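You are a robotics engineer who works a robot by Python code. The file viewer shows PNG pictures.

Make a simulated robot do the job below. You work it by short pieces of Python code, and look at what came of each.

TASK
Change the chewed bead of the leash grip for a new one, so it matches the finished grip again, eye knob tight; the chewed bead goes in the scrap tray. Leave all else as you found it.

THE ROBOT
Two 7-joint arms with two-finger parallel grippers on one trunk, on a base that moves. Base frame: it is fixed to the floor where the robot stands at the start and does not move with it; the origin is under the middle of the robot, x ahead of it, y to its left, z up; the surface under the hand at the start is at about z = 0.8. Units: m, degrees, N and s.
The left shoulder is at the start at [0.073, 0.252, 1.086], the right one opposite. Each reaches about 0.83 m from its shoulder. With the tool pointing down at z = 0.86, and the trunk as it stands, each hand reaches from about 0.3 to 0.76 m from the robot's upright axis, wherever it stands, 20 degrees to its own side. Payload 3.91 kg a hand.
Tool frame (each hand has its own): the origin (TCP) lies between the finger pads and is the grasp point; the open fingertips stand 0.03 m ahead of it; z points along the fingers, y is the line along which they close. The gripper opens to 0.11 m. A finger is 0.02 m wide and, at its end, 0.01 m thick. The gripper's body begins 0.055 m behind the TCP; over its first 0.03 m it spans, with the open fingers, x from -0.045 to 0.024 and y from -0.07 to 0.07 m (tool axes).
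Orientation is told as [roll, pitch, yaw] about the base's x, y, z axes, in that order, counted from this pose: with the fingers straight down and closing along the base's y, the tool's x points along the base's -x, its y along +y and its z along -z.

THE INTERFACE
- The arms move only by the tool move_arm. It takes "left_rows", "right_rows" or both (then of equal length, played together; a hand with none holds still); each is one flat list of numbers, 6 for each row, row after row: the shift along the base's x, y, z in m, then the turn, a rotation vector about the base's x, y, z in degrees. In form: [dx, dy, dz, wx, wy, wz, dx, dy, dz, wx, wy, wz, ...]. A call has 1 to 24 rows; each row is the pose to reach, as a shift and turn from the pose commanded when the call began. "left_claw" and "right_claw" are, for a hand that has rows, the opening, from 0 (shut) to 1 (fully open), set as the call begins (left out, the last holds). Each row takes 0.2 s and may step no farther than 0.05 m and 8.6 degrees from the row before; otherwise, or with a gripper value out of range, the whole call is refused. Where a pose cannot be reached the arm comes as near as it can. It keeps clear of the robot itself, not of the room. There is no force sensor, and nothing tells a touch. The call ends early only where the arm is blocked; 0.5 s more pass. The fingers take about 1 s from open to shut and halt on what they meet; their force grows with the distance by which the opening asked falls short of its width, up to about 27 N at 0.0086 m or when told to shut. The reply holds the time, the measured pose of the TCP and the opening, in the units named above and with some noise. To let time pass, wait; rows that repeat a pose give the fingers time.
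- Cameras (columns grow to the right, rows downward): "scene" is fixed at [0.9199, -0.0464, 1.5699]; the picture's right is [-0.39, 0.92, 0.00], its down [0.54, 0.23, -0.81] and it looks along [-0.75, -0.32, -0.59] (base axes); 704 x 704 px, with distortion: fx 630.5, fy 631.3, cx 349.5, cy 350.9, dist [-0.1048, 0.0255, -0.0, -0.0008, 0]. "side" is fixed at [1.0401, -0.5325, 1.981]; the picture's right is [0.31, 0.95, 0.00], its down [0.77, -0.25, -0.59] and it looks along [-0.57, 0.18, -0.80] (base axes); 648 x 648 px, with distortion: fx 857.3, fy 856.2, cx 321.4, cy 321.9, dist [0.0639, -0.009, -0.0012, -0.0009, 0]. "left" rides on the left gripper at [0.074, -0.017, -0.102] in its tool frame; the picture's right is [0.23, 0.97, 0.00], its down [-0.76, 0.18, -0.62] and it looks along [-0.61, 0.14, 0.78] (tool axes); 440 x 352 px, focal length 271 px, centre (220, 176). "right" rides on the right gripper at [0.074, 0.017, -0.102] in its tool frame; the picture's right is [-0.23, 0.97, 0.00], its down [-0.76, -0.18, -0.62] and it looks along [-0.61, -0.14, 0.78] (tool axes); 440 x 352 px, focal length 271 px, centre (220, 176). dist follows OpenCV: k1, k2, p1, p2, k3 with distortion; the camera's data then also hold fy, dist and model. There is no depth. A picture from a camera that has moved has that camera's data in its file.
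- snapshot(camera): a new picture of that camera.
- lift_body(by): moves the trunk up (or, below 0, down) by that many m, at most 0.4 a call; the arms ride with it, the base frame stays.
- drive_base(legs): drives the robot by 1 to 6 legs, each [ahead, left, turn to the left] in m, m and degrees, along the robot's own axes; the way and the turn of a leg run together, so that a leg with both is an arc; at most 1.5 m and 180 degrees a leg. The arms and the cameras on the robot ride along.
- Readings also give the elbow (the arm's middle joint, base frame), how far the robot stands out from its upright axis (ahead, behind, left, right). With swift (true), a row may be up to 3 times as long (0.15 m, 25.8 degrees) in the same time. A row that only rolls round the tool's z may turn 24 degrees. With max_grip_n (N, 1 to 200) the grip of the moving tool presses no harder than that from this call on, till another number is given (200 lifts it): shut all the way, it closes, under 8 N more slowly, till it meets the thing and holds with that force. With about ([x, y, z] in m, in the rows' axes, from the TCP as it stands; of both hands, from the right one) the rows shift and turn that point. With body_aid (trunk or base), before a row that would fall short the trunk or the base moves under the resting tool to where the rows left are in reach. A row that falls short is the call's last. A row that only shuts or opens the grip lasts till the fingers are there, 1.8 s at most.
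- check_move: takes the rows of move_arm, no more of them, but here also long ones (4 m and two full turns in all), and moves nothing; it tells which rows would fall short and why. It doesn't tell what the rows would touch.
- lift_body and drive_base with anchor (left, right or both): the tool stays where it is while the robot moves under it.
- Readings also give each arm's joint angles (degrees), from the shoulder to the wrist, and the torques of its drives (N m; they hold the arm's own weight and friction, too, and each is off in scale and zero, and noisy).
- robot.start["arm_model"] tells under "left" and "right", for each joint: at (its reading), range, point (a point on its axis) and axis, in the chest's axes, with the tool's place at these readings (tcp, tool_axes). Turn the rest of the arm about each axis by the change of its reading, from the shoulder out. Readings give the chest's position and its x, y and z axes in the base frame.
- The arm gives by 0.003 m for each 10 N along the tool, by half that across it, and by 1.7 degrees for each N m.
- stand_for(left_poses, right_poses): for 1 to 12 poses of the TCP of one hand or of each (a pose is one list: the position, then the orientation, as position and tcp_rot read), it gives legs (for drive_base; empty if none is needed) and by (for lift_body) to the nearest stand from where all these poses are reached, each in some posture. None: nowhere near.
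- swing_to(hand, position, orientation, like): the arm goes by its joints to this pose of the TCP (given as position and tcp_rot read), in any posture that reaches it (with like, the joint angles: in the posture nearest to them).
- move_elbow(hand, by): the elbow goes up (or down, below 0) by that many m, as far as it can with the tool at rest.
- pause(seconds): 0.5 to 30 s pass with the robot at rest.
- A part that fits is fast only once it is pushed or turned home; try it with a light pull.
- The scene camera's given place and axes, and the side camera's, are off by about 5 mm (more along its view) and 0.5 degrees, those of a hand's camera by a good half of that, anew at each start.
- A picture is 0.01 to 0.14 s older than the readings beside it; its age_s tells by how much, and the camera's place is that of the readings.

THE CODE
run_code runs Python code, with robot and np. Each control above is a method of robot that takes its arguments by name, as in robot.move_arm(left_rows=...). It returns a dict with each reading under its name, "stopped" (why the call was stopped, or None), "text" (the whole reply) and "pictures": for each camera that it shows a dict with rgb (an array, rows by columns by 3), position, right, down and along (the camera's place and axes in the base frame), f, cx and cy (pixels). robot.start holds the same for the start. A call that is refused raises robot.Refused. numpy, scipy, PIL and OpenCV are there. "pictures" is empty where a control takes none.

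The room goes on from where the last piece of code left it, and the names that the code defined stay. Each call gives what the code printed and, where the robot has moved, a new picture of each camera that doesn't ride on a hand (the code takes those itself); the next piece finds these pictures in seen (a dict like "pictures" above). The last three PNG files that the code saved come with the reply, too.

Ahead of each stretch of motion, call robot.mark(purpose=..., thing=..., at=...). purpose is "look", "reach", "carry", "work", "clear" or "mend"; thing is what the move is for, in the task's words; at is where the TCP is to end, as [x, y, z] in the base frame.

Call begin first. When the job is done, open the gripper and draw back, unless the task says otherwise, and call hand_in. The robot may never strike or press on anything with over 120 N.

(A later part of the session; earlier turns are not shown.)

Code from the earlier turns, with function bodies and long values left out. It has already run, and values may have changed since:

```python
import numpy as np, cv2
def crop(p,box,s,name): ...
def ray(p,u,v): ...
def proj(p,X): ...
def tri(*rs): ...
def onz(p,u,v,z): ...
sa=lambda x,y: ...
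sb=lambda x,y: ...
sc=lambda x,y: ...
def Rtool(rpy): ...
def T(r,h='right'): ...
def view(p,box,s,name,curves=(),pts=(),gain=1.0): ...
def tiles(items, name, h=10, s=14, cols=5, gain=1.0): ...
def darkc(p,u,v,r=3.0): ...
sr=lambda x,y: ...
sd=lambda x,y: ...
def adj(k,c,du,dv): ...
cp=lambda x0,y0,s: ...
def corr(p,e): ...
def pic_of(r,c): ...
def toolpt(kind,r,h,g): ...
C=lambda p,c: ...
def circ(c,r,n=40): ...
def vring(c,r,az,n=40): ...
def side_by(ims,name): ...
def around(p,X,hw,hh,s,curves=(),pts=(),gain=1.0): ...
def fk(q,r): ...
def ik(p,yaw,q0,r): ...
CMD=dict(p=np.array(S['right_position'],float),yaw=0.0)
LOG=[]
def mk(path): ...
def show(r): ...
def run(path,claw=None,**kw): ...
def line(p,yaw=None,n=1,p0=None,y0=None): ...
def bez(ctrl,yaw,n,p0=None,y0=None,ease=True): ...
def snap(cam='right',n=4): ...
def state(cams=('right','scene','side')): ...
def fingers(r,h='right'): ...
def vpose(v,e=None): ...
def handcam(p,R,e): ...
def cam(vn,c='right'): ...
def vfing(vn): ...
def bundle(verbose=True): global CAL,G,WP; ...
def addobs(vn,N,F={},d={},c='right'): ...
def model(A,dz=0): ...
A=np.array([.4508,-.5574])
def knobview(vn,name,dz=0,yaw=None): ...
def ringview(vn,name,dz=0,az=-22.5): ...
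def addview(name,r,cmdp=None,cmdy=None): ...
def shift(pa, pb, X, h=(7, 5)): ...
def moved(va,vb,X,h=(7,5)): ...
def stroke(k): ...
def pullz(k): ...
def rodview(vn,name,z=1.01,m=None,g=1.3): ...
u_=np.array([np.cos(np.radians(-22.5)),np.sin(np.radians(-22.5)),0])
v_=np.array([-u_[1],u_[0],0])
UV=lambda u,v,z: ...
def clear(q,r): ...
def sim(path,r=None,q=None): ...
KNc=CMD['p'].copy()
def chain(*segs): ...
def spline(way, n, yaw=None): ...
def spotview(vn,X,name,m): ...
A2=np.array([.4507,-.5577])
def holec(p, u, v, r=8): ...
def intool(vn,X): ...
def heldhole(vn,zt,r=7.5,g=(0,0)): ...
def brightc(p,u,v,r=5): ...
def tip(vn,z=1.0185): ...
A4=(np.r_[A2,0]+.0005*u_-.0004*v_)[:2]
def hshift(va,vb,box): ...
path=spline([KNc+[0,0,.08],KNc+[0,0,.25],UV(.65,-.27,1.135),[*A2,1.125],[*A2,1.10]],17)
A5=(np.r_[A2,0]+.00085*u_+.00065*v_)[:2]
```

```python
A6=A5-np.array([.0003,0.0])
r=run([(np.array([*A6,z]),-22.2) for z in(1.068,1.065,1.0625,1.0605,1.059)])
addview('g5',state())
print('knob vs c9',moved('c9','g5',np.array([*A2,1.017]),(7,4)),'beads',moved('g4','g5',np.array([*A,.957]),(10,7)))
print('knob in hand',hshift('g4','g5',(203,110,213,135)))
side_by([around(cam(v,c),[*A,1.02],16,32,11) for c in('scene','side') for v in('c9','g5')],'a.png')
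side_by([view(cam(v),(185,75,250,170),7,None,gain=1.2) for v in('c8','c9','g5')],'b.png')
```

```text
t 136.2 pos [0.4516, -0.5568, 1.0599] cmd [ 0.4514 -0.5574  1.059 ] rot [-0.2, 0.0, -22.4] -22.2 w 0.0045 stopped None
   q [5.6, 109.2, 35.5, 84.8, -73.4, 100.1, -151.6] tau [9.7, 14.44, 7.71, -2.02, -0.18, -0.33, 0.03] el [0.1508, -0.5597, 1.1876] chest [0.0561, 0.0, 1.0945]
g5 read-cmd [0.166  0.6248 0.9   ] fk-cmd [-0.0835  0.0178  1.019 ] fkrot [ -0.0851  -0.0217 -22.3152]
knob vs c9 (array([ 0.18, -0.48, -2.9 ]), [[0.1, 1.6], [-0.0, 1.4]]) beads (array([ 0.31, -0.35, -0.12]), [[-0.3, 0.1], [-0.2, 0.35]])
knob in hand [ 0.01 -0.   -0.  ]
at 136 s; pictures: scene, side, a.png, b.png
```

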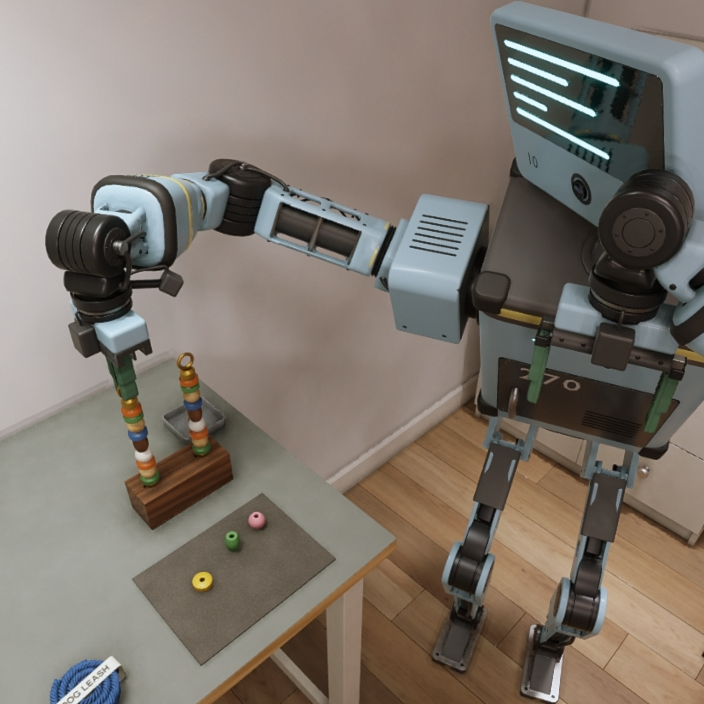

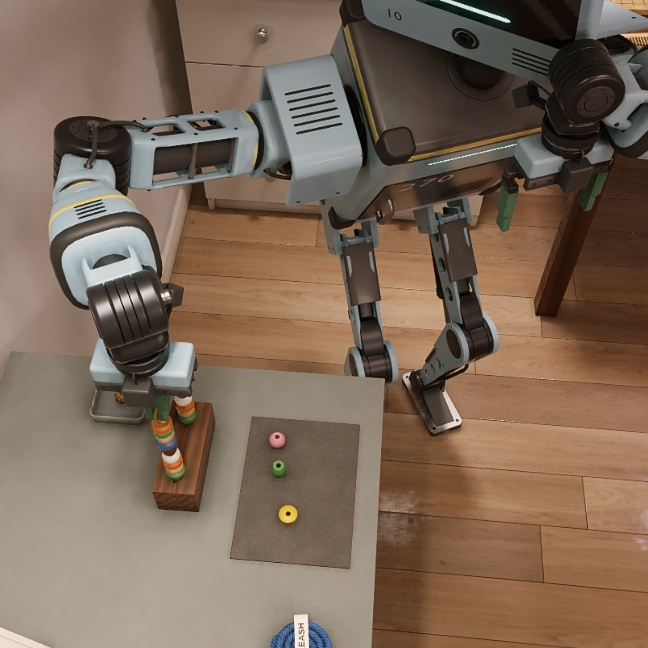

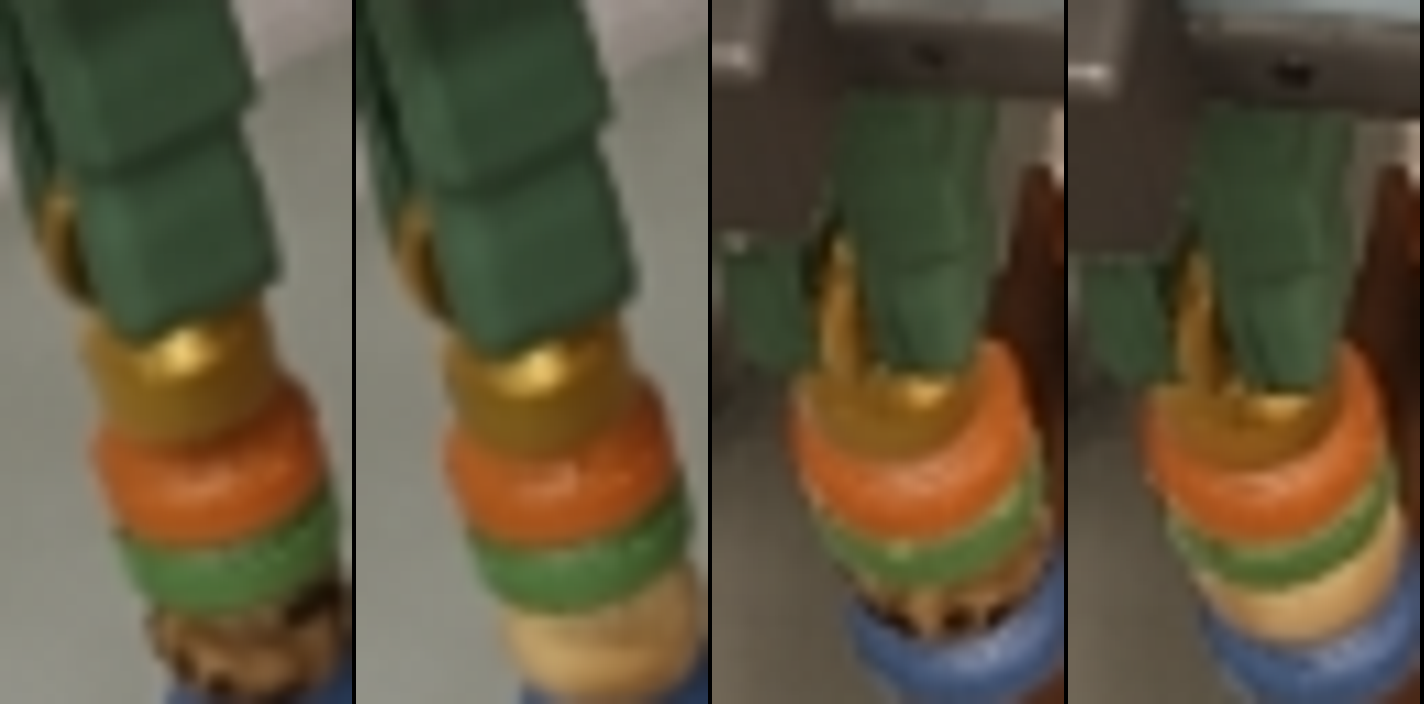

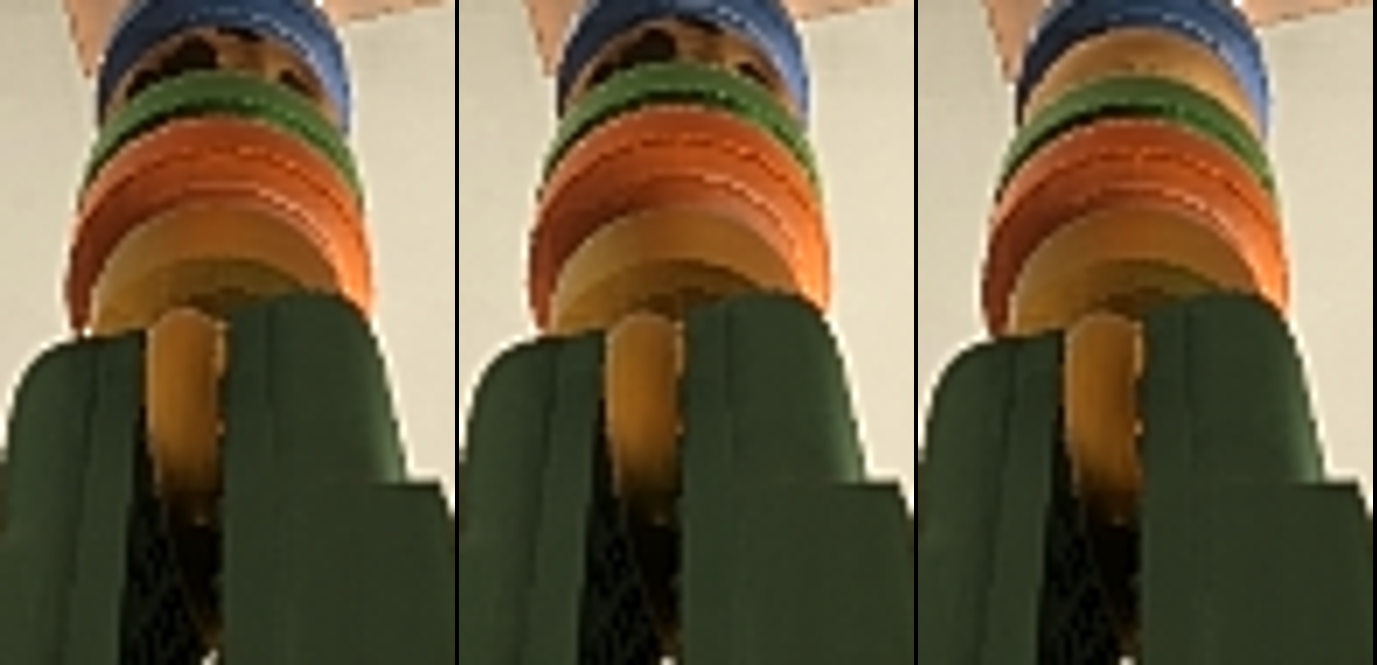

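```python
robot.mark(purpose='work',thing='eye knob: screw on',at=[*A6,1.0555])
RP=np.array([A[0]+.0106,A[1]-.0044,1.036])
def cw(k,n=8,end=-202.2):
    run([(CMD['p']-[0,0,.0005],-28.2)]+line(CMD['p']-[0,0,.0005],end,n,p0=CMD['p']-[0,0,.0005],y0=-28.2))
    addview(f't{k}',state(('scene','side')))
def back(k,z):
    run(line(CMD['p']),claw=0.34)
    addview(f'u{k}',state())
    print('after stroke',k,'ring vs s4',moved('s4',f'u{k}',RP,(3,6)),'beads',moved('s4',f'u{k}',np.array([*A,.918]),(10,7))[0])
    run([(np.array([*A6,z]),-196.2)]+line([*A6,z],-22.2,8,p0=[*A6,z],y0=-196.2))
    run(line(CMD['p']),claw=0)
cw(1,n=10)
back(1,1.059)
cw(2)
run(line(CMD['p']),claw=0.34)
addview('u2',state())
print('after stroke 2 ring vs s4',moved('s4','u2',RP,(3,6)),'beads',moved('s4','u2',np.array([*A,.918]),(10,7))[0])
ringview('u1','a.png');ringview('u2','b.png')
```

```text
t 138.8 pos [0.4515, -0.5566, 1.0594] cmd [ 0.4514 -0.5574  1.0585] rot [-0.1, 0.1, 157.7] -202.2 w 0.0045 stopped None
   q [13.0, 114.1, 21.4, 85.0, -67.3, 93.9, 26.3] tau [9.4, 15.0, 6.58, -2.05, -0.05, -0.13, 0.04] el [0.1432, -0.5497, 1.2153] chest [0.0554, -0.0003, 1.0967]
t1 read-cmd [0.066  0.8248 0.9   ] fk-cmd [-0.9931 -0.5634  0.8083] fkrot [ -0.005   -0.0488 157.6608]
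t 139.6 pos [0.452, -0.5581, 1.0588] cmd [ 0.4514 -0.5574  1.0585] rot [-0.1, 0.0, 157.6] -202.2 w 0.0377 stopped None
   q [12.9, 114.1, 21.4, 84.9, -67.3, 93.8, 26.2] tau [9.91, 14.88, 8.18, -2.75, -0.12, -0.12, 0.02] el [0.1451, -0.5509, 1.2153] chest [0.0555, -0.0005, 1.0967]
u1 read-cmd [ 0.566  -0.6752  0.3   ] fk-cmd [-0.4991 -1.1908  0.2035] fkrot [ -0.0409  -0.028  157.6697]
after stroke 1 ring vs s4 (array([0.3 , 0.  , 3.22]), [[-0.65, -1.8], [-0.35, -1.05]]) beads [ 0.35 -0.06  0.1 ]
t 141.8 pos [0.4517, -0.5578, 1.0593] cmd [ 0.4514 -0.5574  1.059 ] rot [0.3, -0.1, -22.2] -22.19999999999999 w 0.0377 stopped None
   q [6.0, 109.0, 35.0, 84.8, -73.2, 99.8, -151.9] tau [10.04, 14.54, 8.02, -1.65, -0.2, 0.03, 0.04] el [0.1479, -0.5625, 1.1869] chest [0.0564, 0.0, 1.0947]
t 142.6 pos [0.4516, -0.5578, 1.059] cmd [ 0.4514 -0.5574  1.059 ] rot [0.3, 0.0, -22.2] -22.19999999999999 w 0.0047 stopped None
   q [6.0, 109.0, 35.0, 84.8, -73.2, 99.8, -151.9] tau [10.19, 15.37, 8.34, -1.7, -0.14, -0.12, 0.11] el [0.1479, -0.5625, 1.1869] chest [0.0564, 0.0, 1.0947]
t 145.0 pos [0.4505, -0.5585, 1.0583] cmd [ 0.4514 -0.5574  1.0585] rot [0.0, -0.1, 157.5] -202.2 w 0.0046 stopped None
   q [12.6, 113.8, 21.8, 85.1, -67.6, 93.9, 26.6] tau [10.48, 15.97, 7.97, -2.46, -0.14, -0.27, 0.13] el [0.1453, -0.5513, 1.2149] chest [0.0555, 0.0005, 1.0968]
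t2 read-cmd [-0.934  -1.0752 -0.2   ] fk-cmd [-0.5531  0.3106 -0.8724] fkrot [ -0.0503  -0.037  157.496 ]
t 145.7 pos [0.4505, -0.5585, 1.0584] cmd [ 0.4514 -0.5574  1.0585] rot [-0.1, 0.0, 157.8] -202.2 w 0.0374 stopped None
   q [12.6, 113.8, 21.8, 85.1, -67.6, 93.9, 26.3] tau [10.57, 15.24, 7.75, -2.47, -0.13, -0.16, 0.05] el [0.1453, -0.5513, 1.2149] chest [0.0555, 0.0005, 1.0968]
u2 read-cmd [-0.934  -1.0752 -0.1   ] fk-cmd [-0.5532  0.3106 -0.8724] fkrot [ -0.0505  -0.0368 157.796 ]
after stroke 2 ring vs s4 (array([ 0.22, -0.09,  2.56]), [[-0.6, -1.4], [-0.35, -0.9]]) beads [ 0.29 -0.13  0.02]
at 146 s; pictures: scene, side, a.png, b.png
```

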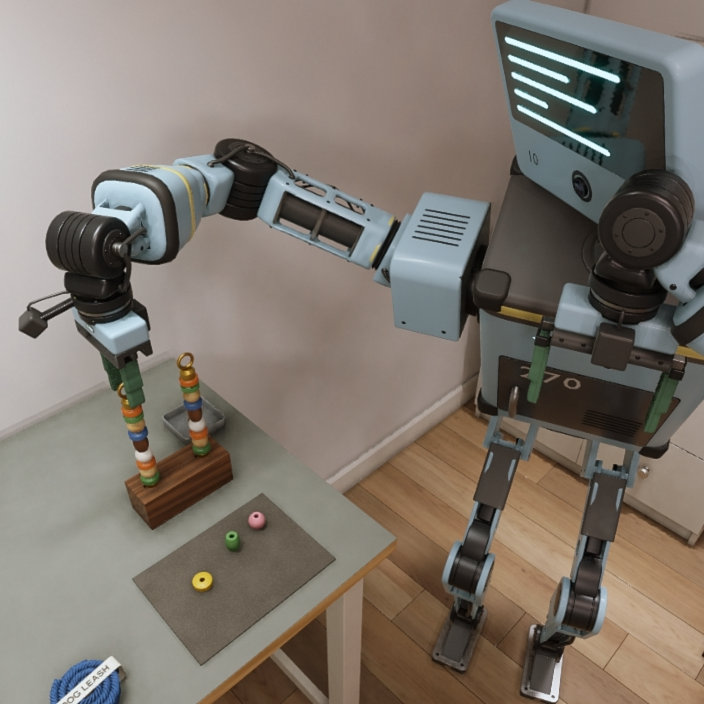

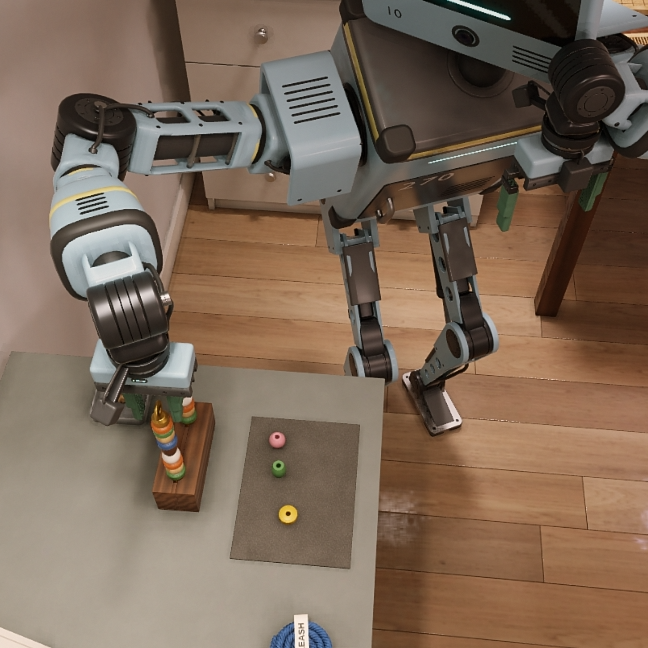

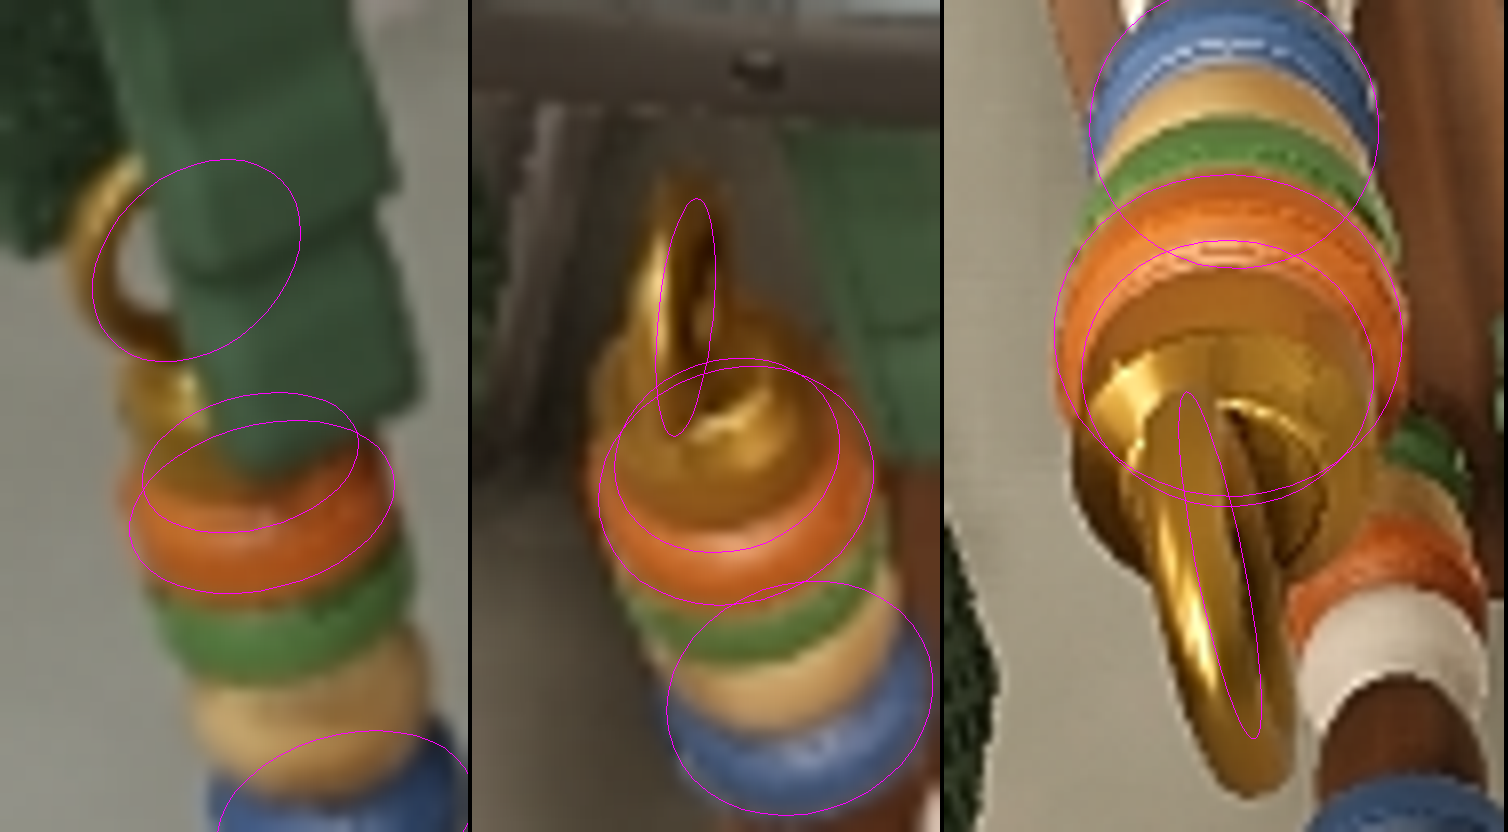

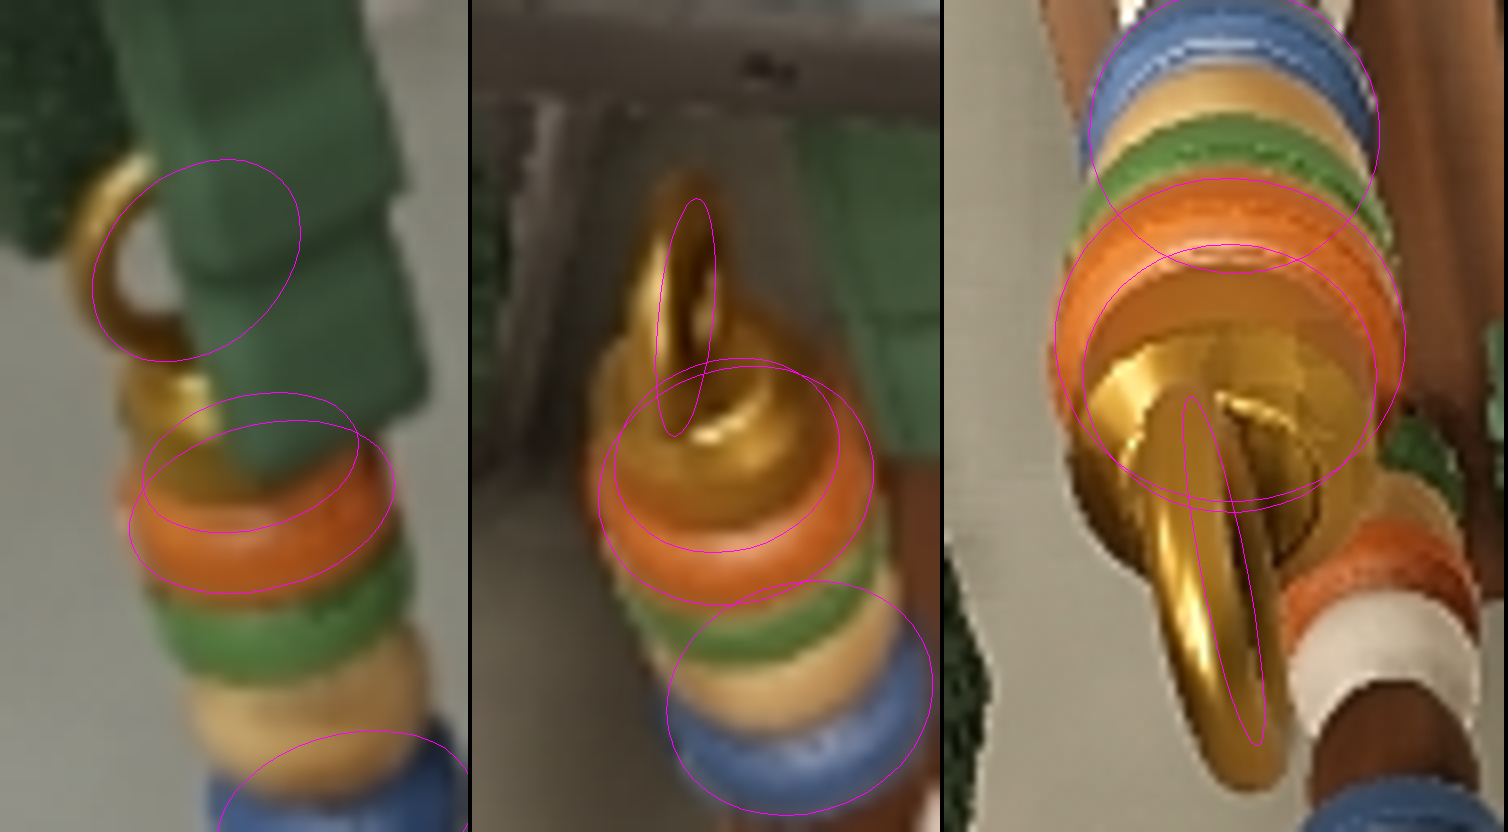

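```python
A6=np.array([.4510,-.5574])
def rewind(z):
    run([(np.array([*A6,z]),CMD['yaw']+6)]+line([*A6,z],-22.2,8,p0=[*A6,z],y0=CMD['yaw']+6))
    run(line(CMD['p']),claw=0)
for k in range(3,8):
    rewind(1.0595-.0005*(k-1))
    cw(k)
    r=LOG[-1]
    if r['right_gripper_width']>.0055 or abs(r['right_tcp_rot'][2]-157.7)>.6: print('resistance');break
    run(line(CMD['p']),claw=0.34)
    addview(f'u{k}',state())
    print('>>> after stroke',k,'ring vs s4',moved('s4',f'u{k}',RP,(3,6))[0],'beads',moved('s4',f'u{k}',np.array([*A,.918]),(10,7))[0])
ringview('s4','a.png');ringview(f'u{k}','b.png')
```

```text
t 148.0 pos [0.4504, -0.5572, 1.0584] cmd [ 0.451  -0.5574  1.0585] rot [0.2, 0.0, -22.0] -22.19999999999999 w 0.0374 stopped None
   q [5.9, 108.8, 34.7, 85.1, -73.3, 99.6, -152.0] tau [9.94, 14.37, 8.22, -2.06, -0.22, -0.08, 0.07] el [0.1462, -0.5601, 1.1884] chest [0.0559, 0.0009, 1.0963]
t 148.7 pos [0.4504, -0.5572, 1.0583] cmd [ 0.451  -0.5574  1.0585] rot [0.2, 0.0, -22.0] -22.19999999999999 w 0.0046 stopped None
   q [5.9, 108.8, 34.7, 85.2, -73.3, 99.6, -152.0] tau [10.34, 15.17, 8.25, -1.81, -0.12, -0.08, 0.07] el [0.1462, -0.5601, 1.1884] chest [0.0559, 0.0009, 1.0963]
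t 150.9 pos [0.4494, -0.5583, 1.0572] cmd [ 0.451  -0.5574  1.058 ] rot [0.1, 0.1, 157.8] -202.2 w 0.0045 stopped None
   q [12.9, 113.7, 21.6, 85.4, -67.7, 93.7, 26.5] tau [10.13, 15.69, 8.04, -2.36, -0.17, -0.14, 0.06] el [0.1451, -0.5511, 1.2151] chest [0.0559, 0.0009, 1.0967]
t3 read-cmd [-1.6 -0.9 -0.8] fk-cmd [ 0.1453  1.1413 -0.9051] fkrot [ -0.0795   0.1435 157.7585]
t 151.7 pos [0.4495, -0.5582, 1.0572] cmd [ 0.451  -0.5574  1.058 ] rot [0.1, 0.1, 157.8] -202.2 w 0.0374 stopped None
   q [12.9, 113.7, 21.6, 85.4, -67.7, 93.8, 26.5] tau [9.84, 14.76, 8.39, -2.95, -0.21, -0.14, 0.08] el [0.1451, -0.5511, 1.2151] chest [0.0559, 0.0009, 1.0967]
u3 read-cmd [-1.5 -0.8 -0.8] fk-cmd [-0.1854  1.1167 -0.9057] fkrot [ -0.0348   0.054  157.7586]
>>> after stroke 3 ring vs s4 [ 0.14 -0.01  2.12] beads [ 0.26 -0.05  0.03]
t 154.1 pos [0.4489, -0.5587, 1.0577] cmd [ 0.451  -0.5574  1.058 ] rot [0.1, -0.1, -21.9] -22.19999999999999 w 0.0374 stopped None
   q [5.2, 108.5, 36.1, 85.2, -73.9, 100.2, -151.9] tau [10.37, 14.27, 7.83, -1.79, -0.2, -0.21, 0.07] el [0.1482, -0.561, 1.1843] chest [0.0552, -0.0011, 1.095]
t 155.0 pos [0.449, -0.5587, 1.0577] cmd [ 0.451  -0.5574  1.058 ] rot [0.1, -0.2, -22.4] -22.19999999999999 w 0.0047 stopped None
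   q [5.3, 108.6, 36.0, 85.2, -73.9, 100.1, -151.3] tau [10.14, 14.99, 7.93, -2.09, -0.17, -0.1, 0.0] el [0.1482, -0.561, 1.1843] chest [0.0553, -0.0011, 1.095]
t 157.2 pos [0.4505, -0.5576, 1.0568] cmd [ 0.451  -0.5574  1.0575] rot [-0.2, 0.0, 157.7] -202.2 w 0.0046 stopped None
   q [12.9, 113.6, 22.3, 85.0, -67.8, 94.4, 26.4] tau [10.1, 16.05, 7.97, -2.51, -0.26, -0.13, 0.02] el [0.1444, -0.5537, 1.2121] chest [0.0562, -0.0004, 1.0944]
t4 read-cmd [-0.5 -0.2 -0.7] fk-cmd [ 0.0233 -0.8862  0.3558] fkrot [ -0.1206   0.0704 157.7189]
t 158.0 pos [0.4505, -0.5576, 1.0568] cmd [ 0.451  -0.5574  1.0575] rot [-0.2, 0.0, 157.7] -202.2 w 0.0376 stopped None
   q [12.9, 113.6, 22.3, 85.0, -67.8, 94.4, 26.4] tau [9.96, 15.38, 8.16, -2.63, -0.19, -0.12, 0.02] el [0.1444, -0.5537, 1.2121] chest [0.0562, -0.0005, 1.0944]
u4 read-cmd [-0.5 -0.2 -0.7] fk-cmd [ 0.0233 -0.9862  0.3   ] fkrot [ -0.1232   0.0693 157.7189]
>>> after stroke 4 ring vs s4 [ 0.18 -0.07  1.83] beads [ 0.26 -0.12  0.04]
t 160.2 pos [0.4509, -0.5578, 1.0576] cmd [ 0.451  -0.5574  1.0575] rot [0.1, 0.0, -22.2] -22.19999999999999 w 0.0376 stopped None
   q [4.6, 108.4, 36.5, 85.1, -74.0, 100.1, -151.7] tau [10.79, 15.01, 8.25, -1.44, -0.09, -0.1, 0.17] el [0.1493, -0.562, 1.1841] chest [0.0567, -0.0002, 1.0961]
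t 161.0 pos [0.4509, -0.5577, 1.0577] cmd [ 0.451  -0.5574  1.0575] rot [0.1, 0.0, -22.2] -22.19999999999999 w 0.0046 stopped None
   q [4.6, 108.4, 36.5, 85.1, -74.0, 100.1, -151.6] tau [10.57, 14.37, 8.4, -2.11, -0.15, -0.09, 0.07] el [0.1493, -0.562, 1.1841] chest [0.0566, -0.0001, 1.0961]
t 163.2 pos [0.4508, -0.5574, 1.0572] cmd [ 0.451  -0.5574  1.057 ] rot [-0.1, 0.0, 157.9] -202.2 w 0.0046 stopped None
   q [13.1, 113.8, 21.6, 85.1, -67.5, 93.9, 26.2] tau [10.52, 15.78, 8.0, -2.65, -0.09, -0.08, 0.1] el [0.1415, -0.5498, 1.214] chest [0.0561, -0.0008, 1.0953]
t5 read-cmd [-0.2  0.   0.2] fk-cmd [ 0.1047 -1.2033  0.1643] fkrot [ -0.1718   0.063  157.8261]
t 164.0 pos [0.4508, -0.5574, 1.0572] cmd [ 0.451  -0.5574  1.057 ] rot [-0.1, 0.0, 157.8] -202.2 w 0.0376 stopped None
   q [13.1, 113.8, 21.6, 85.1, -67.5, 93.9, 26.2] tau [9.69, 15.06, 8.18, -2.52, -0.19, -0.11, 0.09] el [0.1415, -0.5498, 1.214] chest [0.0561, -0.0008, 1.0953]
u5 read-cmd [-0.2  0.   0.2] fk-cmd [ 0.1047 -1.2033  0.1643] fkrot [ -0.1718   0.063  157.8261]
>>> after stroke 5 ring vs s4 [ 0.06 -0.1   1.09] beads [ 0.35 -0.06  0.1 ]
t 166.3 pos [0.4519, -0.5575, 1.0566] cmd [ 0.451  -0.5574  1.057 ] rot [0.2, -0.1, -21.7] -22.19999999999999 w 0.0376 stopped None
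   q [5.9, 108.8, 34.6, 85.3, -73.4, 99.4, -152.1] tau [9.76, 14.75, 7.96, -2.48, -0.12, -0.02, 0.12] el [0.1481, -0.5625, 1.1849] chest [0.0556, 0.0004, 1.0956]
t 167.0 pos [0.4518, -0.5575, 1.0565] cmd [ 0.451  -0.5574  1.057 ] rot [0.2, -0.1, -22.4] -22.19999999999999 w 0.0043 stopped None
   q [6.0, 108.8, 34.5, 85.3, -73.4, 99.4, -151.6] tau [10.14, 15.37, 8.36, -2.17, -0.15, -0.12, 0.05] el [0.1481, -0.5625, 1.1849] chest [0.0556, 0.0004, 1.0956]
t 169.3 pos [0.4513, -0.5568, 1.0563] cmd [ 0.451  -0.5574  1.0565] rot [0.0, 0.1, 158.1] -202.2 w 0.0042 stopped None
   q [12.2, 112.9, 23.2, 85.5, -68.6, 94.6, 26.6] tau [10.26, 14.7, 8.62, -3.04, -0.24, -0.07, 0.02] el [0.1448, -0.5522, 1.2087] chest [0.0556, 0.0003, 1.0957]
t6 read-cmd [ 0.3  0.6 -0.2] fk-cmd [-0.7519  0.629  -1.1823] fkrot [ -0.004   -0.0055 158.0365]
t 170.0 pos [0.4513, -0.5568, 1.0563] cmd [ 0.451  -0.5574  1.0565] rot [0.0, 0.1, 158.1] -202.2 w 0.0376 stopped None
   q [12.2, 112.9, 23.2, 85.4, -68.6, 94.6, 26.6] tau [10.09, 15.28, 8.21, -2.9, -0.17, -0.1, 0.03] el [0.1448, -0.5522, 1.2087] chest [0.0555, 0.0004, 1.0958]
u6 read-cmd [ 0.3  0.6 -0.2] fk-cmd [-0.7777  0.2603 -0.7998] fkrot [ -0.0262   0.0294 157.9437]
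>>> after stroke 6 ring vs s4 [ 0.25 -0.03  0.54] beads [ 0.33 -0.05  0.12]
t 172.4 pos [0.4515, -0.5577, 1.0559] cmd [ 0.451  -0.5574  1.0565] rot [0.2, 0.0, -21.8] -22.19999999999999 w 0.0376 stopped None
   q [5.1, 108.5, 36.0, 85.0, -73.8, 99.9, -152.0] tau [9.32, 14.3, 8.52, -1.95, -0.14, -0.1, 0.05] el [0.1483, -0.5613, 1.1846] chest [0.0556, 0.0005, 1.0952]
t 173.1 pos [0.4514, -0.5577, 1.0558] cmd [ 0.451  -0.5574  1.0565] rot [0.2, 0.0, -22.4] -22.19999999999999 w 0.0043 stopped None
   q [5.1, 108.5, 35.9, 85.1, -73.8, 99.9, -151.5] tau [9.93, 15.02, 7.69, -1.97, -0.15, -0.11, 0.05] el [0.1483, -0.5613, 1.1846] chest [0.0557, 0.0004, 1.0952]
t 175.4 pos [0.4512, -0.5586, 1.0556] cmd [ 0.451  -0.5574  1.056 ] rot [0.1, 0.0, 157.8] -202.2 w 0.0042 stopped None
   q [12.1, 112.9, 23.5, 85.4, -68.7, 94.8, 27.0] tau [9.84, 15.73, 7.71, -2.66, -0.14, -0.17, 0.06] el [0.1432, -0.5564, 1.2069] chest [0.0556, 0.0004, 1.0951]
t7 read-cmd [ 0.2 -1.2 -0.4] fk-cmd [-0.6389  0.6261 -0.3023] fkrot [  0.0661   0.0096 157.6461]
t 176.1 pos [0.4512, -0.5586, 1.0556] cmd [ 0.451  -0.5574  1.056 ] rot [0.1, 0.0, 157.7] -202.2 w 0.0375 stopped None
   q [12.2, 112.9, 23.5, 85.4, -68.7, 94.8, 27.0] tau [10.29, 15.36, 8.09, -2.67, -0.13, -0.13, 0.03] el [0.1432, -0.5564, 1.2069] chest [0.0556, 0.0004, 1.0952]
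u7 read-cmd [ 0.2 -1.2 -0.4] fk-cmd [-0.5886  0.6261  0.4567] fkrot [  0.0281   0.1021 157.646 ]
>>> after stroke 7 ring vs s4 [0.39 0.11 0.41] beads [ 0.33 -0.05  0.12]
at 176 s; pictures: scene, side, a.png, b.png
```

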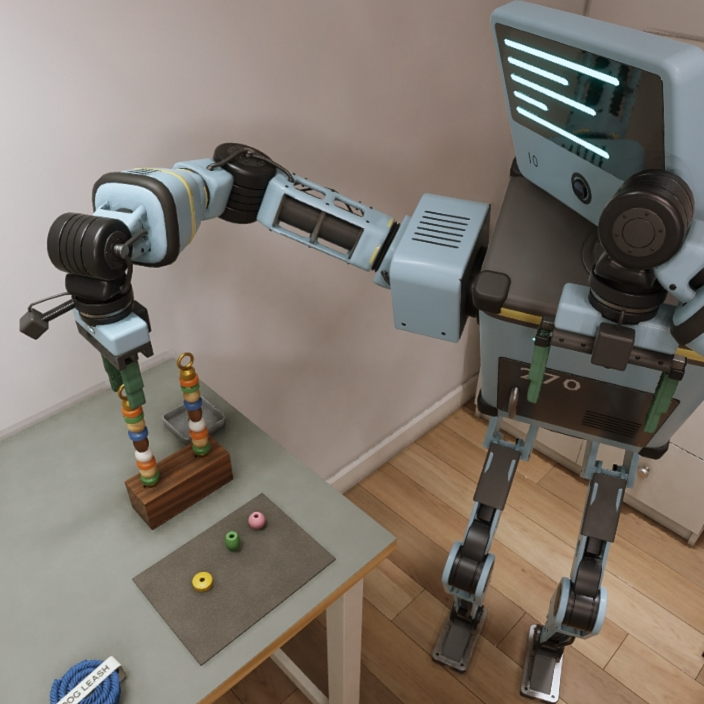

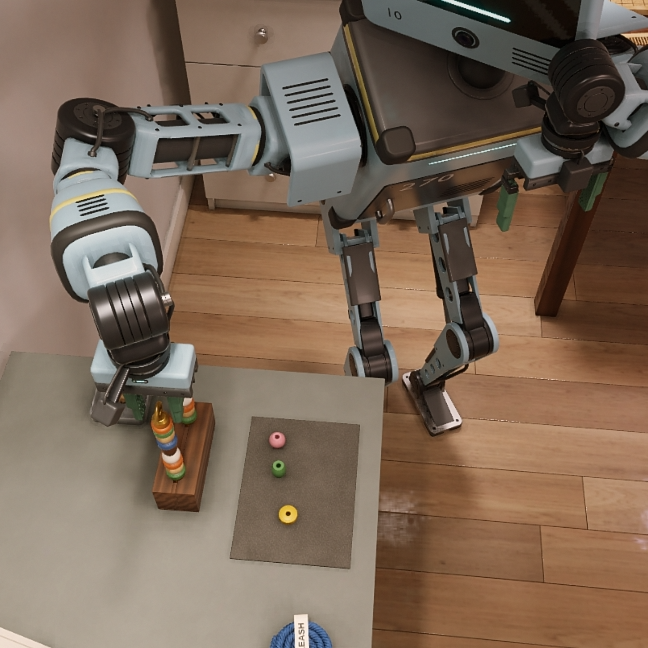

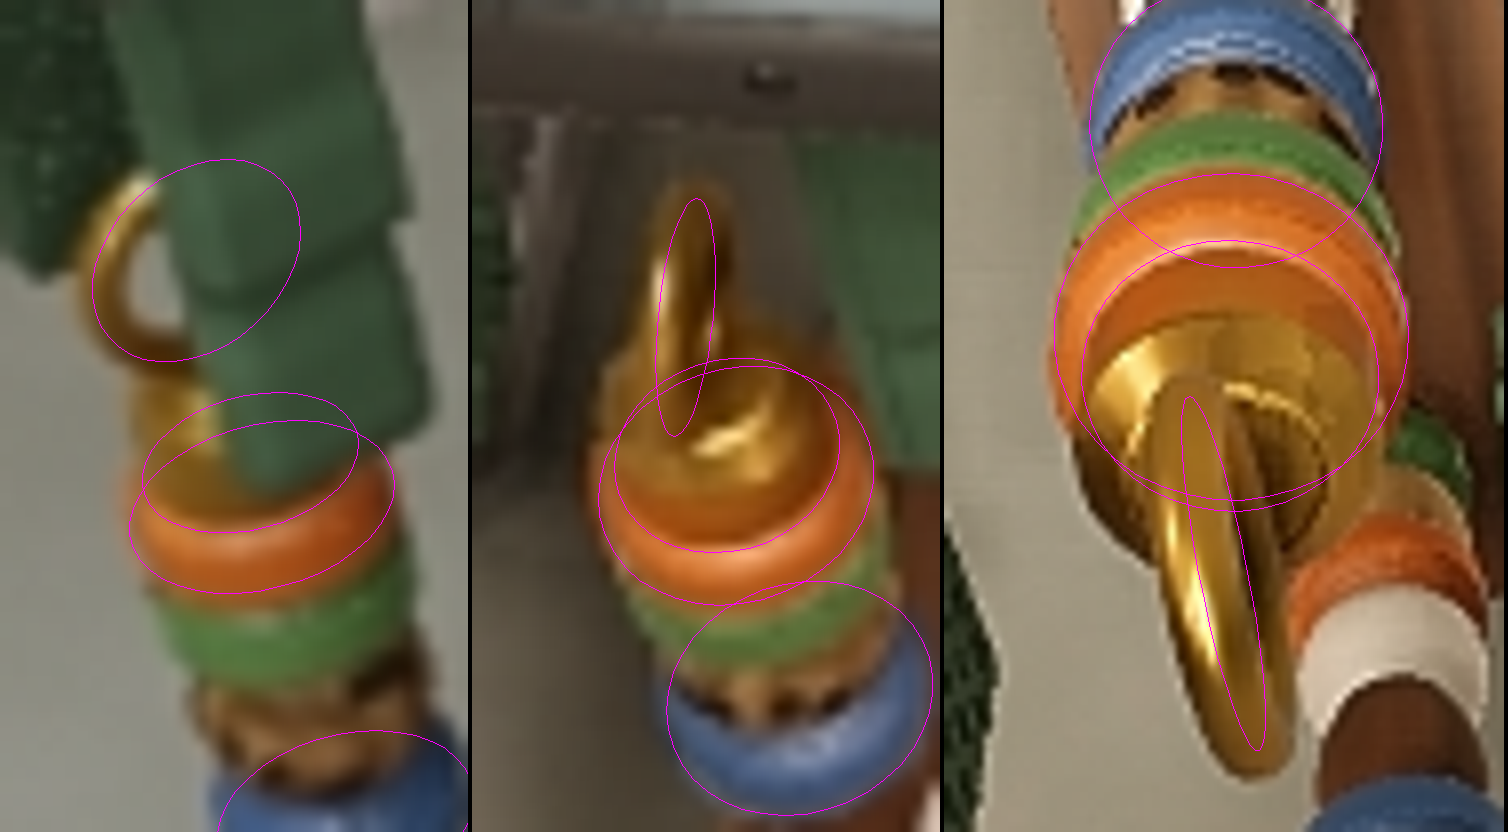

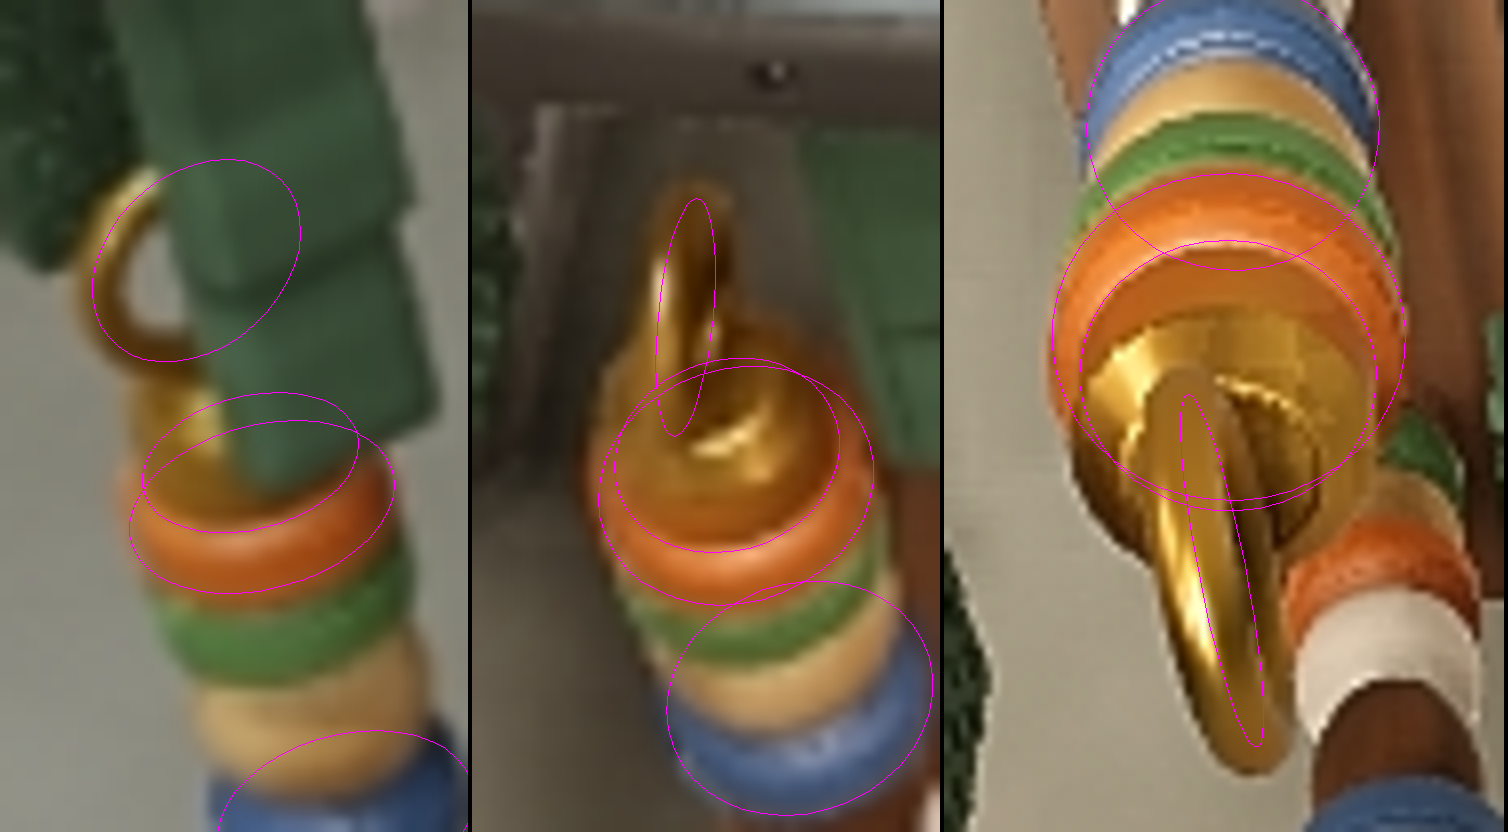

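```python
rewind(1.056)
z=CMD['p']-[0,0,.0006]
r=run([(z,-28.2)]+line(z,-160.,6,p0=z,y0=-28.2))
def feel(r):
    yaw=r['right_tcp_rot'][2];lag=(yaw-CMD['yaw']+180)%360-180
    addview('tt',state(('scene','side')))
    b=moved('u7','tt',WP['blk2'],(6,6))[0]
    print('>>> yaw',CMD['yaw'],'lag',round(lag,2),'tau7',r['right_joint torques'][6],'w',r['right_gripper_width'],'block',b)
    return lag>.55 or r['right_joint torques'][6]>.22 or r['right_gripper_width']>.0052 or np.abs(b).max()>1
hit=feel(r)
while not hit and CMD['yaw']>-300:
    r=run(line(z,CMD['yaw']-14,1));hit=feel(r)
addview('v1',state())
knobview('v1','b.png')
```

```text
t 178.6 pos [0.4505, -0.5574, 1.0561] cmd [ 0.451  -0.5574  1.056 ] rot [0.3, 0.0, -22.1] -22.19999999999999 w 0.0375 stopped None
   q [5.4, 108.6, 35.0, 85.2, -73.6, 99.4, -151.8] tau [10.53, 14.81, 7.37, -2.26, -0.1, -0.1, 0.03] el [0.1456, -0.5599, 1.1869] chest [0.0556, -0.0002, 1.0964]
t 179.3 pos [0.4505, -0.5574, 1.0562] cmd [ 0.451  -0.5574  1.056 ] rot [0.3, 0.0, -22.1] -22.19999999999999 w 0.0046 stopped None
   q [5.4, 108.6, 35.0, 85.2, -73.6, 99.4, -151.8] tau [9.85, 15.2, 8.12, -2.01, -0.16, -0.08, 0.1] el [0.1456, -0.5599, 1.1869] chest [0.0556, -0.0002, 1.0964]
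t 181.2 pos [0.451, -0.5571, 1.0558] cmd [ 0.451  -0.5574  1.0554] rot [0.0, 0.0, -159.9] -160.0 w 0.0046 stopped None
   q [9.2, 110.9, 28.1, 85.4, -70.9, 96.5, -14.8] tau [10.41, 14.89, 7.74, -2.59, -0.15, -0.14, 0.15] el [0.1443, -0.5585, 1.2013] chest [0.0561, -0.0003, 1.098]
tt read-cmd [0.  0.3 0.4] fk-cmd [ 0.6392 -0.3677  0.1839] fkrot [  -0.0646    0.0326 -159.8448]
>>> yaw -160.0 lag 0.1 tau7 0.15 w 0.0046 block [-0.    0.07  0.  ]
t 181.7 pos [0.451, -0.5571, 1.0558] cmd [ 0.451  -0.5574  1.0554] rot [-0.1, 0.0, -173.8] -174.0 w 0.0046 stopped None
   q [10.0, 111.5, 26.6, 85.4, -70.3, 95.9, -1.1] tau [10.04, 15.35, 8.07, -2.61, -0.07, -0.14, 0.18] el [0.1459, -0.5543, 1.2033] chest [0.0561, -0.0002, 1.098]
tt read-cmd [0.  0.3 0.4] fk-cmd [ 0.572  -0.4611  0.2211] fkrot [   0.0281   -0.0551 -173.7713]
>>> yaw -174.0 lag 0.2 tau7 0.18 w 0.0046 block [-0.01  0.06 -0.08]
t 182.2 pos [0.451, -0.5571, 1.0557] cmd [ 0.451  -0.5574  1.0554] rot [-0.1, 0.0, 172.1] -188.0 w 0.0046 stopped None
   q [10.9, 112.1, 25.0, 85.4, -69.5, 95.1, 12.7] tau [10.35, 15.8, 7.84, -2.62, -0.08, -0.16, 0.17] el [0.1446, -0.5565, 1.2053] chest [0.0561, -0.0003, 1.098]
tt read-cmd [0.  0.3 0.3] fk-cmd [ 0.7907 -0.4459  0.453 ] fkrot [ -0.0725   0.0815 172.155 ]
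>>> yaw -188.0 lag 0.1 tau7 0.17 w 0.0046 block [-0.07  0.   -0.09]
t 182.9 pos [0.4509, -0.5571, 1.0557] cmd [ 0.451  -0.5574  1.0554] rot [0.0, 0.0, 158.2] -202.0 w 0.0046 stopped None
   q [11.7, 112.8, 23.3, 85.4, -68.7, 94.4, 26.4] tau [10.48, 15.72, 7.52, -2.61, -0.13, -0.12, 0.26] el [0.1454, -0.5548, 1.2108] chest [0.0562, -0.0003, 1.098]
tt read-cmd [-0.1  0.3  0.3] fk-cmd [ 0.5271 -0.6279  0.0347] fkrot [ -0.0165  -0.0579 158.1404]
>>> yaw -202.0 lag 0.2 tau7 0.26 w 0.0046 block [-0.  0. -0.]
v1 read-cmd [-0.1  0.3  0.3] fk-cmd [ 0.5271 -0.6279  0.0347] fkrot [ -0.0165  -0.0579 158.1404]
at 183 s; pictures: scene, side, b.png
```

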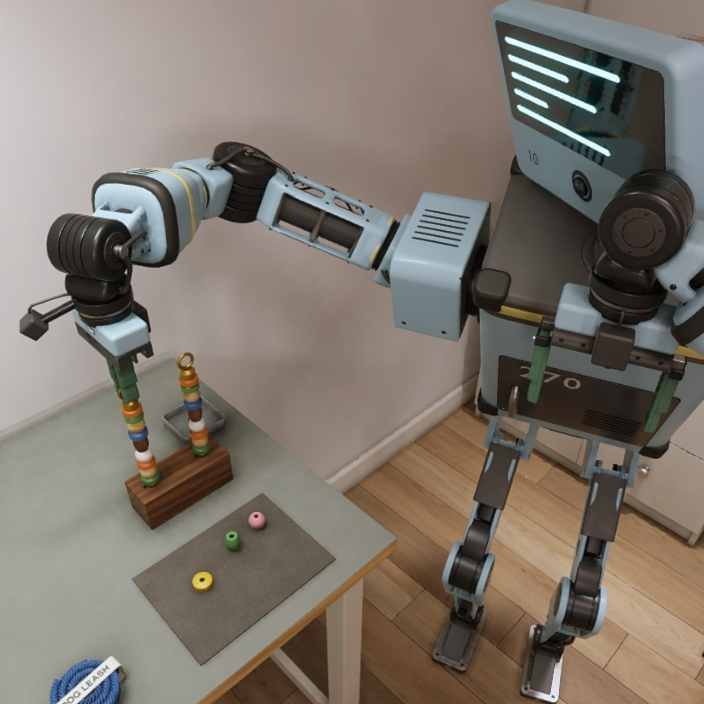

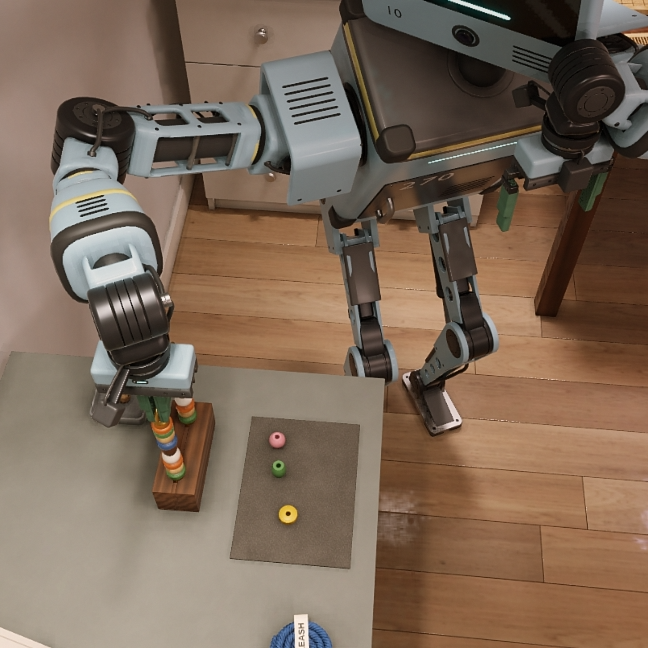

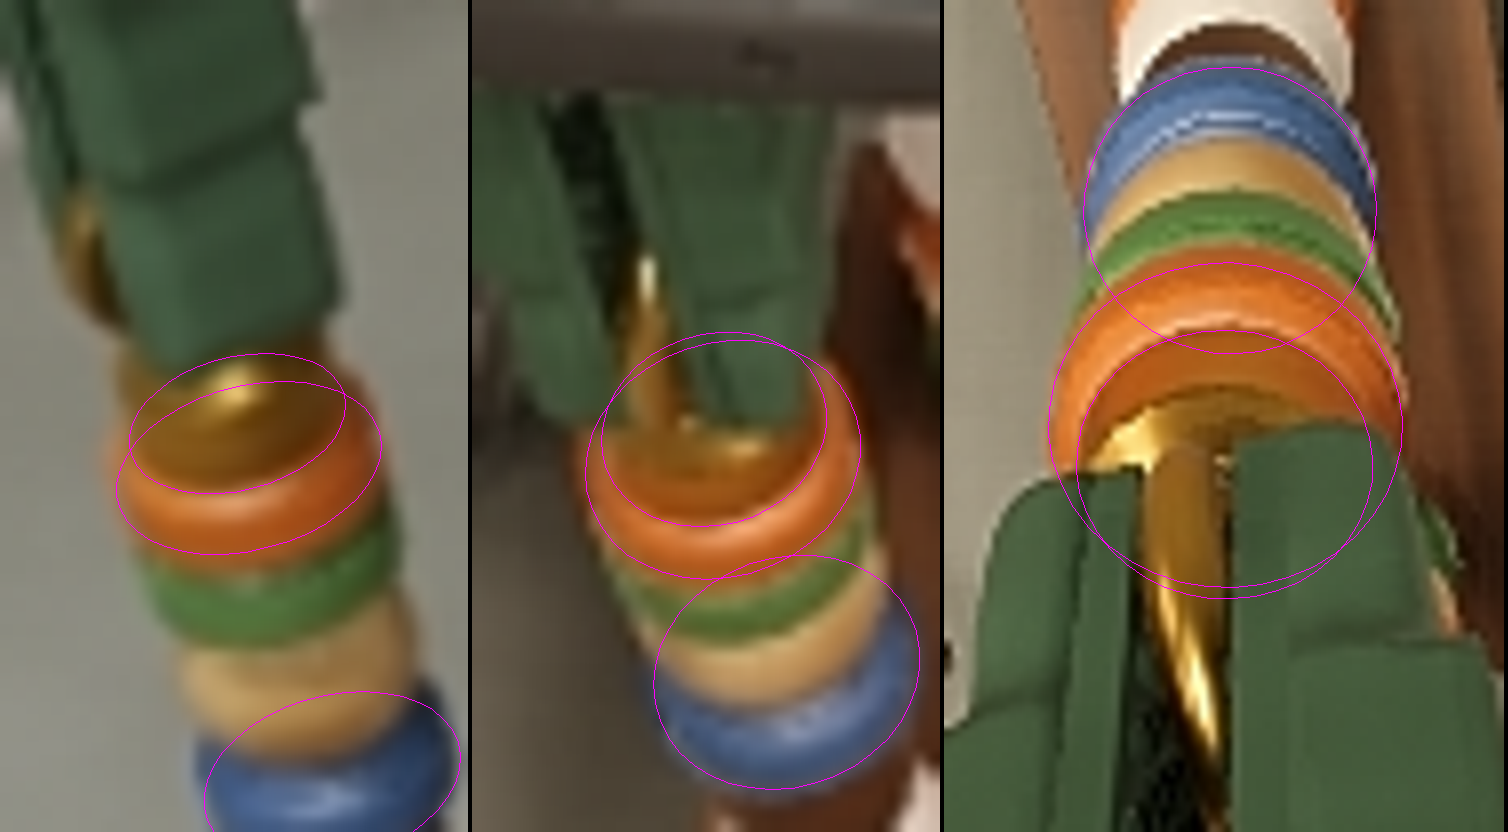

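```python
for i in range(3):
    r=run(line(z,CMD['yaw']-7,1));feel(r)
    lag=(r['right_tcp_rot'][2]-CMD['yaw']+180)%360-180
    if lag>.6 or r['right_joint torques'][6]>.36 or r['right_gripper_width']>.0052: break
addview('v2',state())
knobview('v2','b.png')
```

```text
t 183.4 pos [0.4509, -0.5571, 1.0557] cmd [ 0.451  -0.5574  1.0554] rot [0.0, 0.0, 151.2] -209.0 w 0.0046 stopped None
   q [12.1, 113.2, 22.4, 85.5, -68.3, 93.9, 33.2] tau [10.76, 15.79, 7.7, -2.67, -0.14, -0.13, 0.2] el [0.1411, -0.5545, 1.2121] chest [0.0561, -0.0003, 1.098]
tt read-cmd [-0.1  0.3  0.3] fk-cmd [ 0.551  -0.3387 -0.3636] fkrot [  0.0456  -0.0261 151.2573]
>>> yaw -209.0 lag 0.2 tau7 0.2 w 0.0046 block [-0.  0. -0.]
t 183.9 pos [0.4509, -0.557, 1.0557] cmd [ 0.451  -0.5574  1.0554] rot [-0.1, 0.1, 144.3] -216.0 w 0.0046 stopped None
   q [12.5, 113.6, 21.6, 85.5, -67.8, 93.5, 40.1] tau [10.68, 15.81, 7.7, -2.8, -0.07, -0.27, 0.22] el [0.1432, -0.5526, 1.2151] chest [0.0561, -0.0003, 1.098]
tt read-cmd [-0.1  0.4  0.3] fk-cmd [ 0.6222 -0.0219 -0.0148] fkrot [ -0.0064  -0.0271 144.2136]
>>> yaw -216.0 lag 0.3 tau7 0.22 w 0.0046 block [-0.  0. -0.]
t 184.5 pos [0.4509, -0.5571, 1.0557] cmd [ 0.451  -0.5574  1.0554] rot [-0.1, 0.0, 137.1] -223.0 w 0.0046 stopped None
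   q [12.9, 113.7, 21.6, 85.4, -67.7, 93.8, 47.1] tau [10.67, 15.05, 8.15, -2.51, -0.17, -0.21, 0.2] el [0.1458, -0.5508, 1.2136] chest [0.0556, 0.0006, 1.0955]
tt read-cmd [-0.1  0.3  0.3] fk-cmd [-0.5373  0.8139 -0.288 ] fkrot [  0.0177  -0.0404 137.1586]
>>> yaw -223.0 lag 0.1 tau7 0.2 w 0.0046 block [-0.  0. -0.]
v2 read-cmd [-0.1  0.3  0.3] fk-cmd [-0.5373  0.8139 -0.288 ] fkrot [  0.0177  -0.0404 137.1586]
at 185 s; pictures: scene, side, b.png
```

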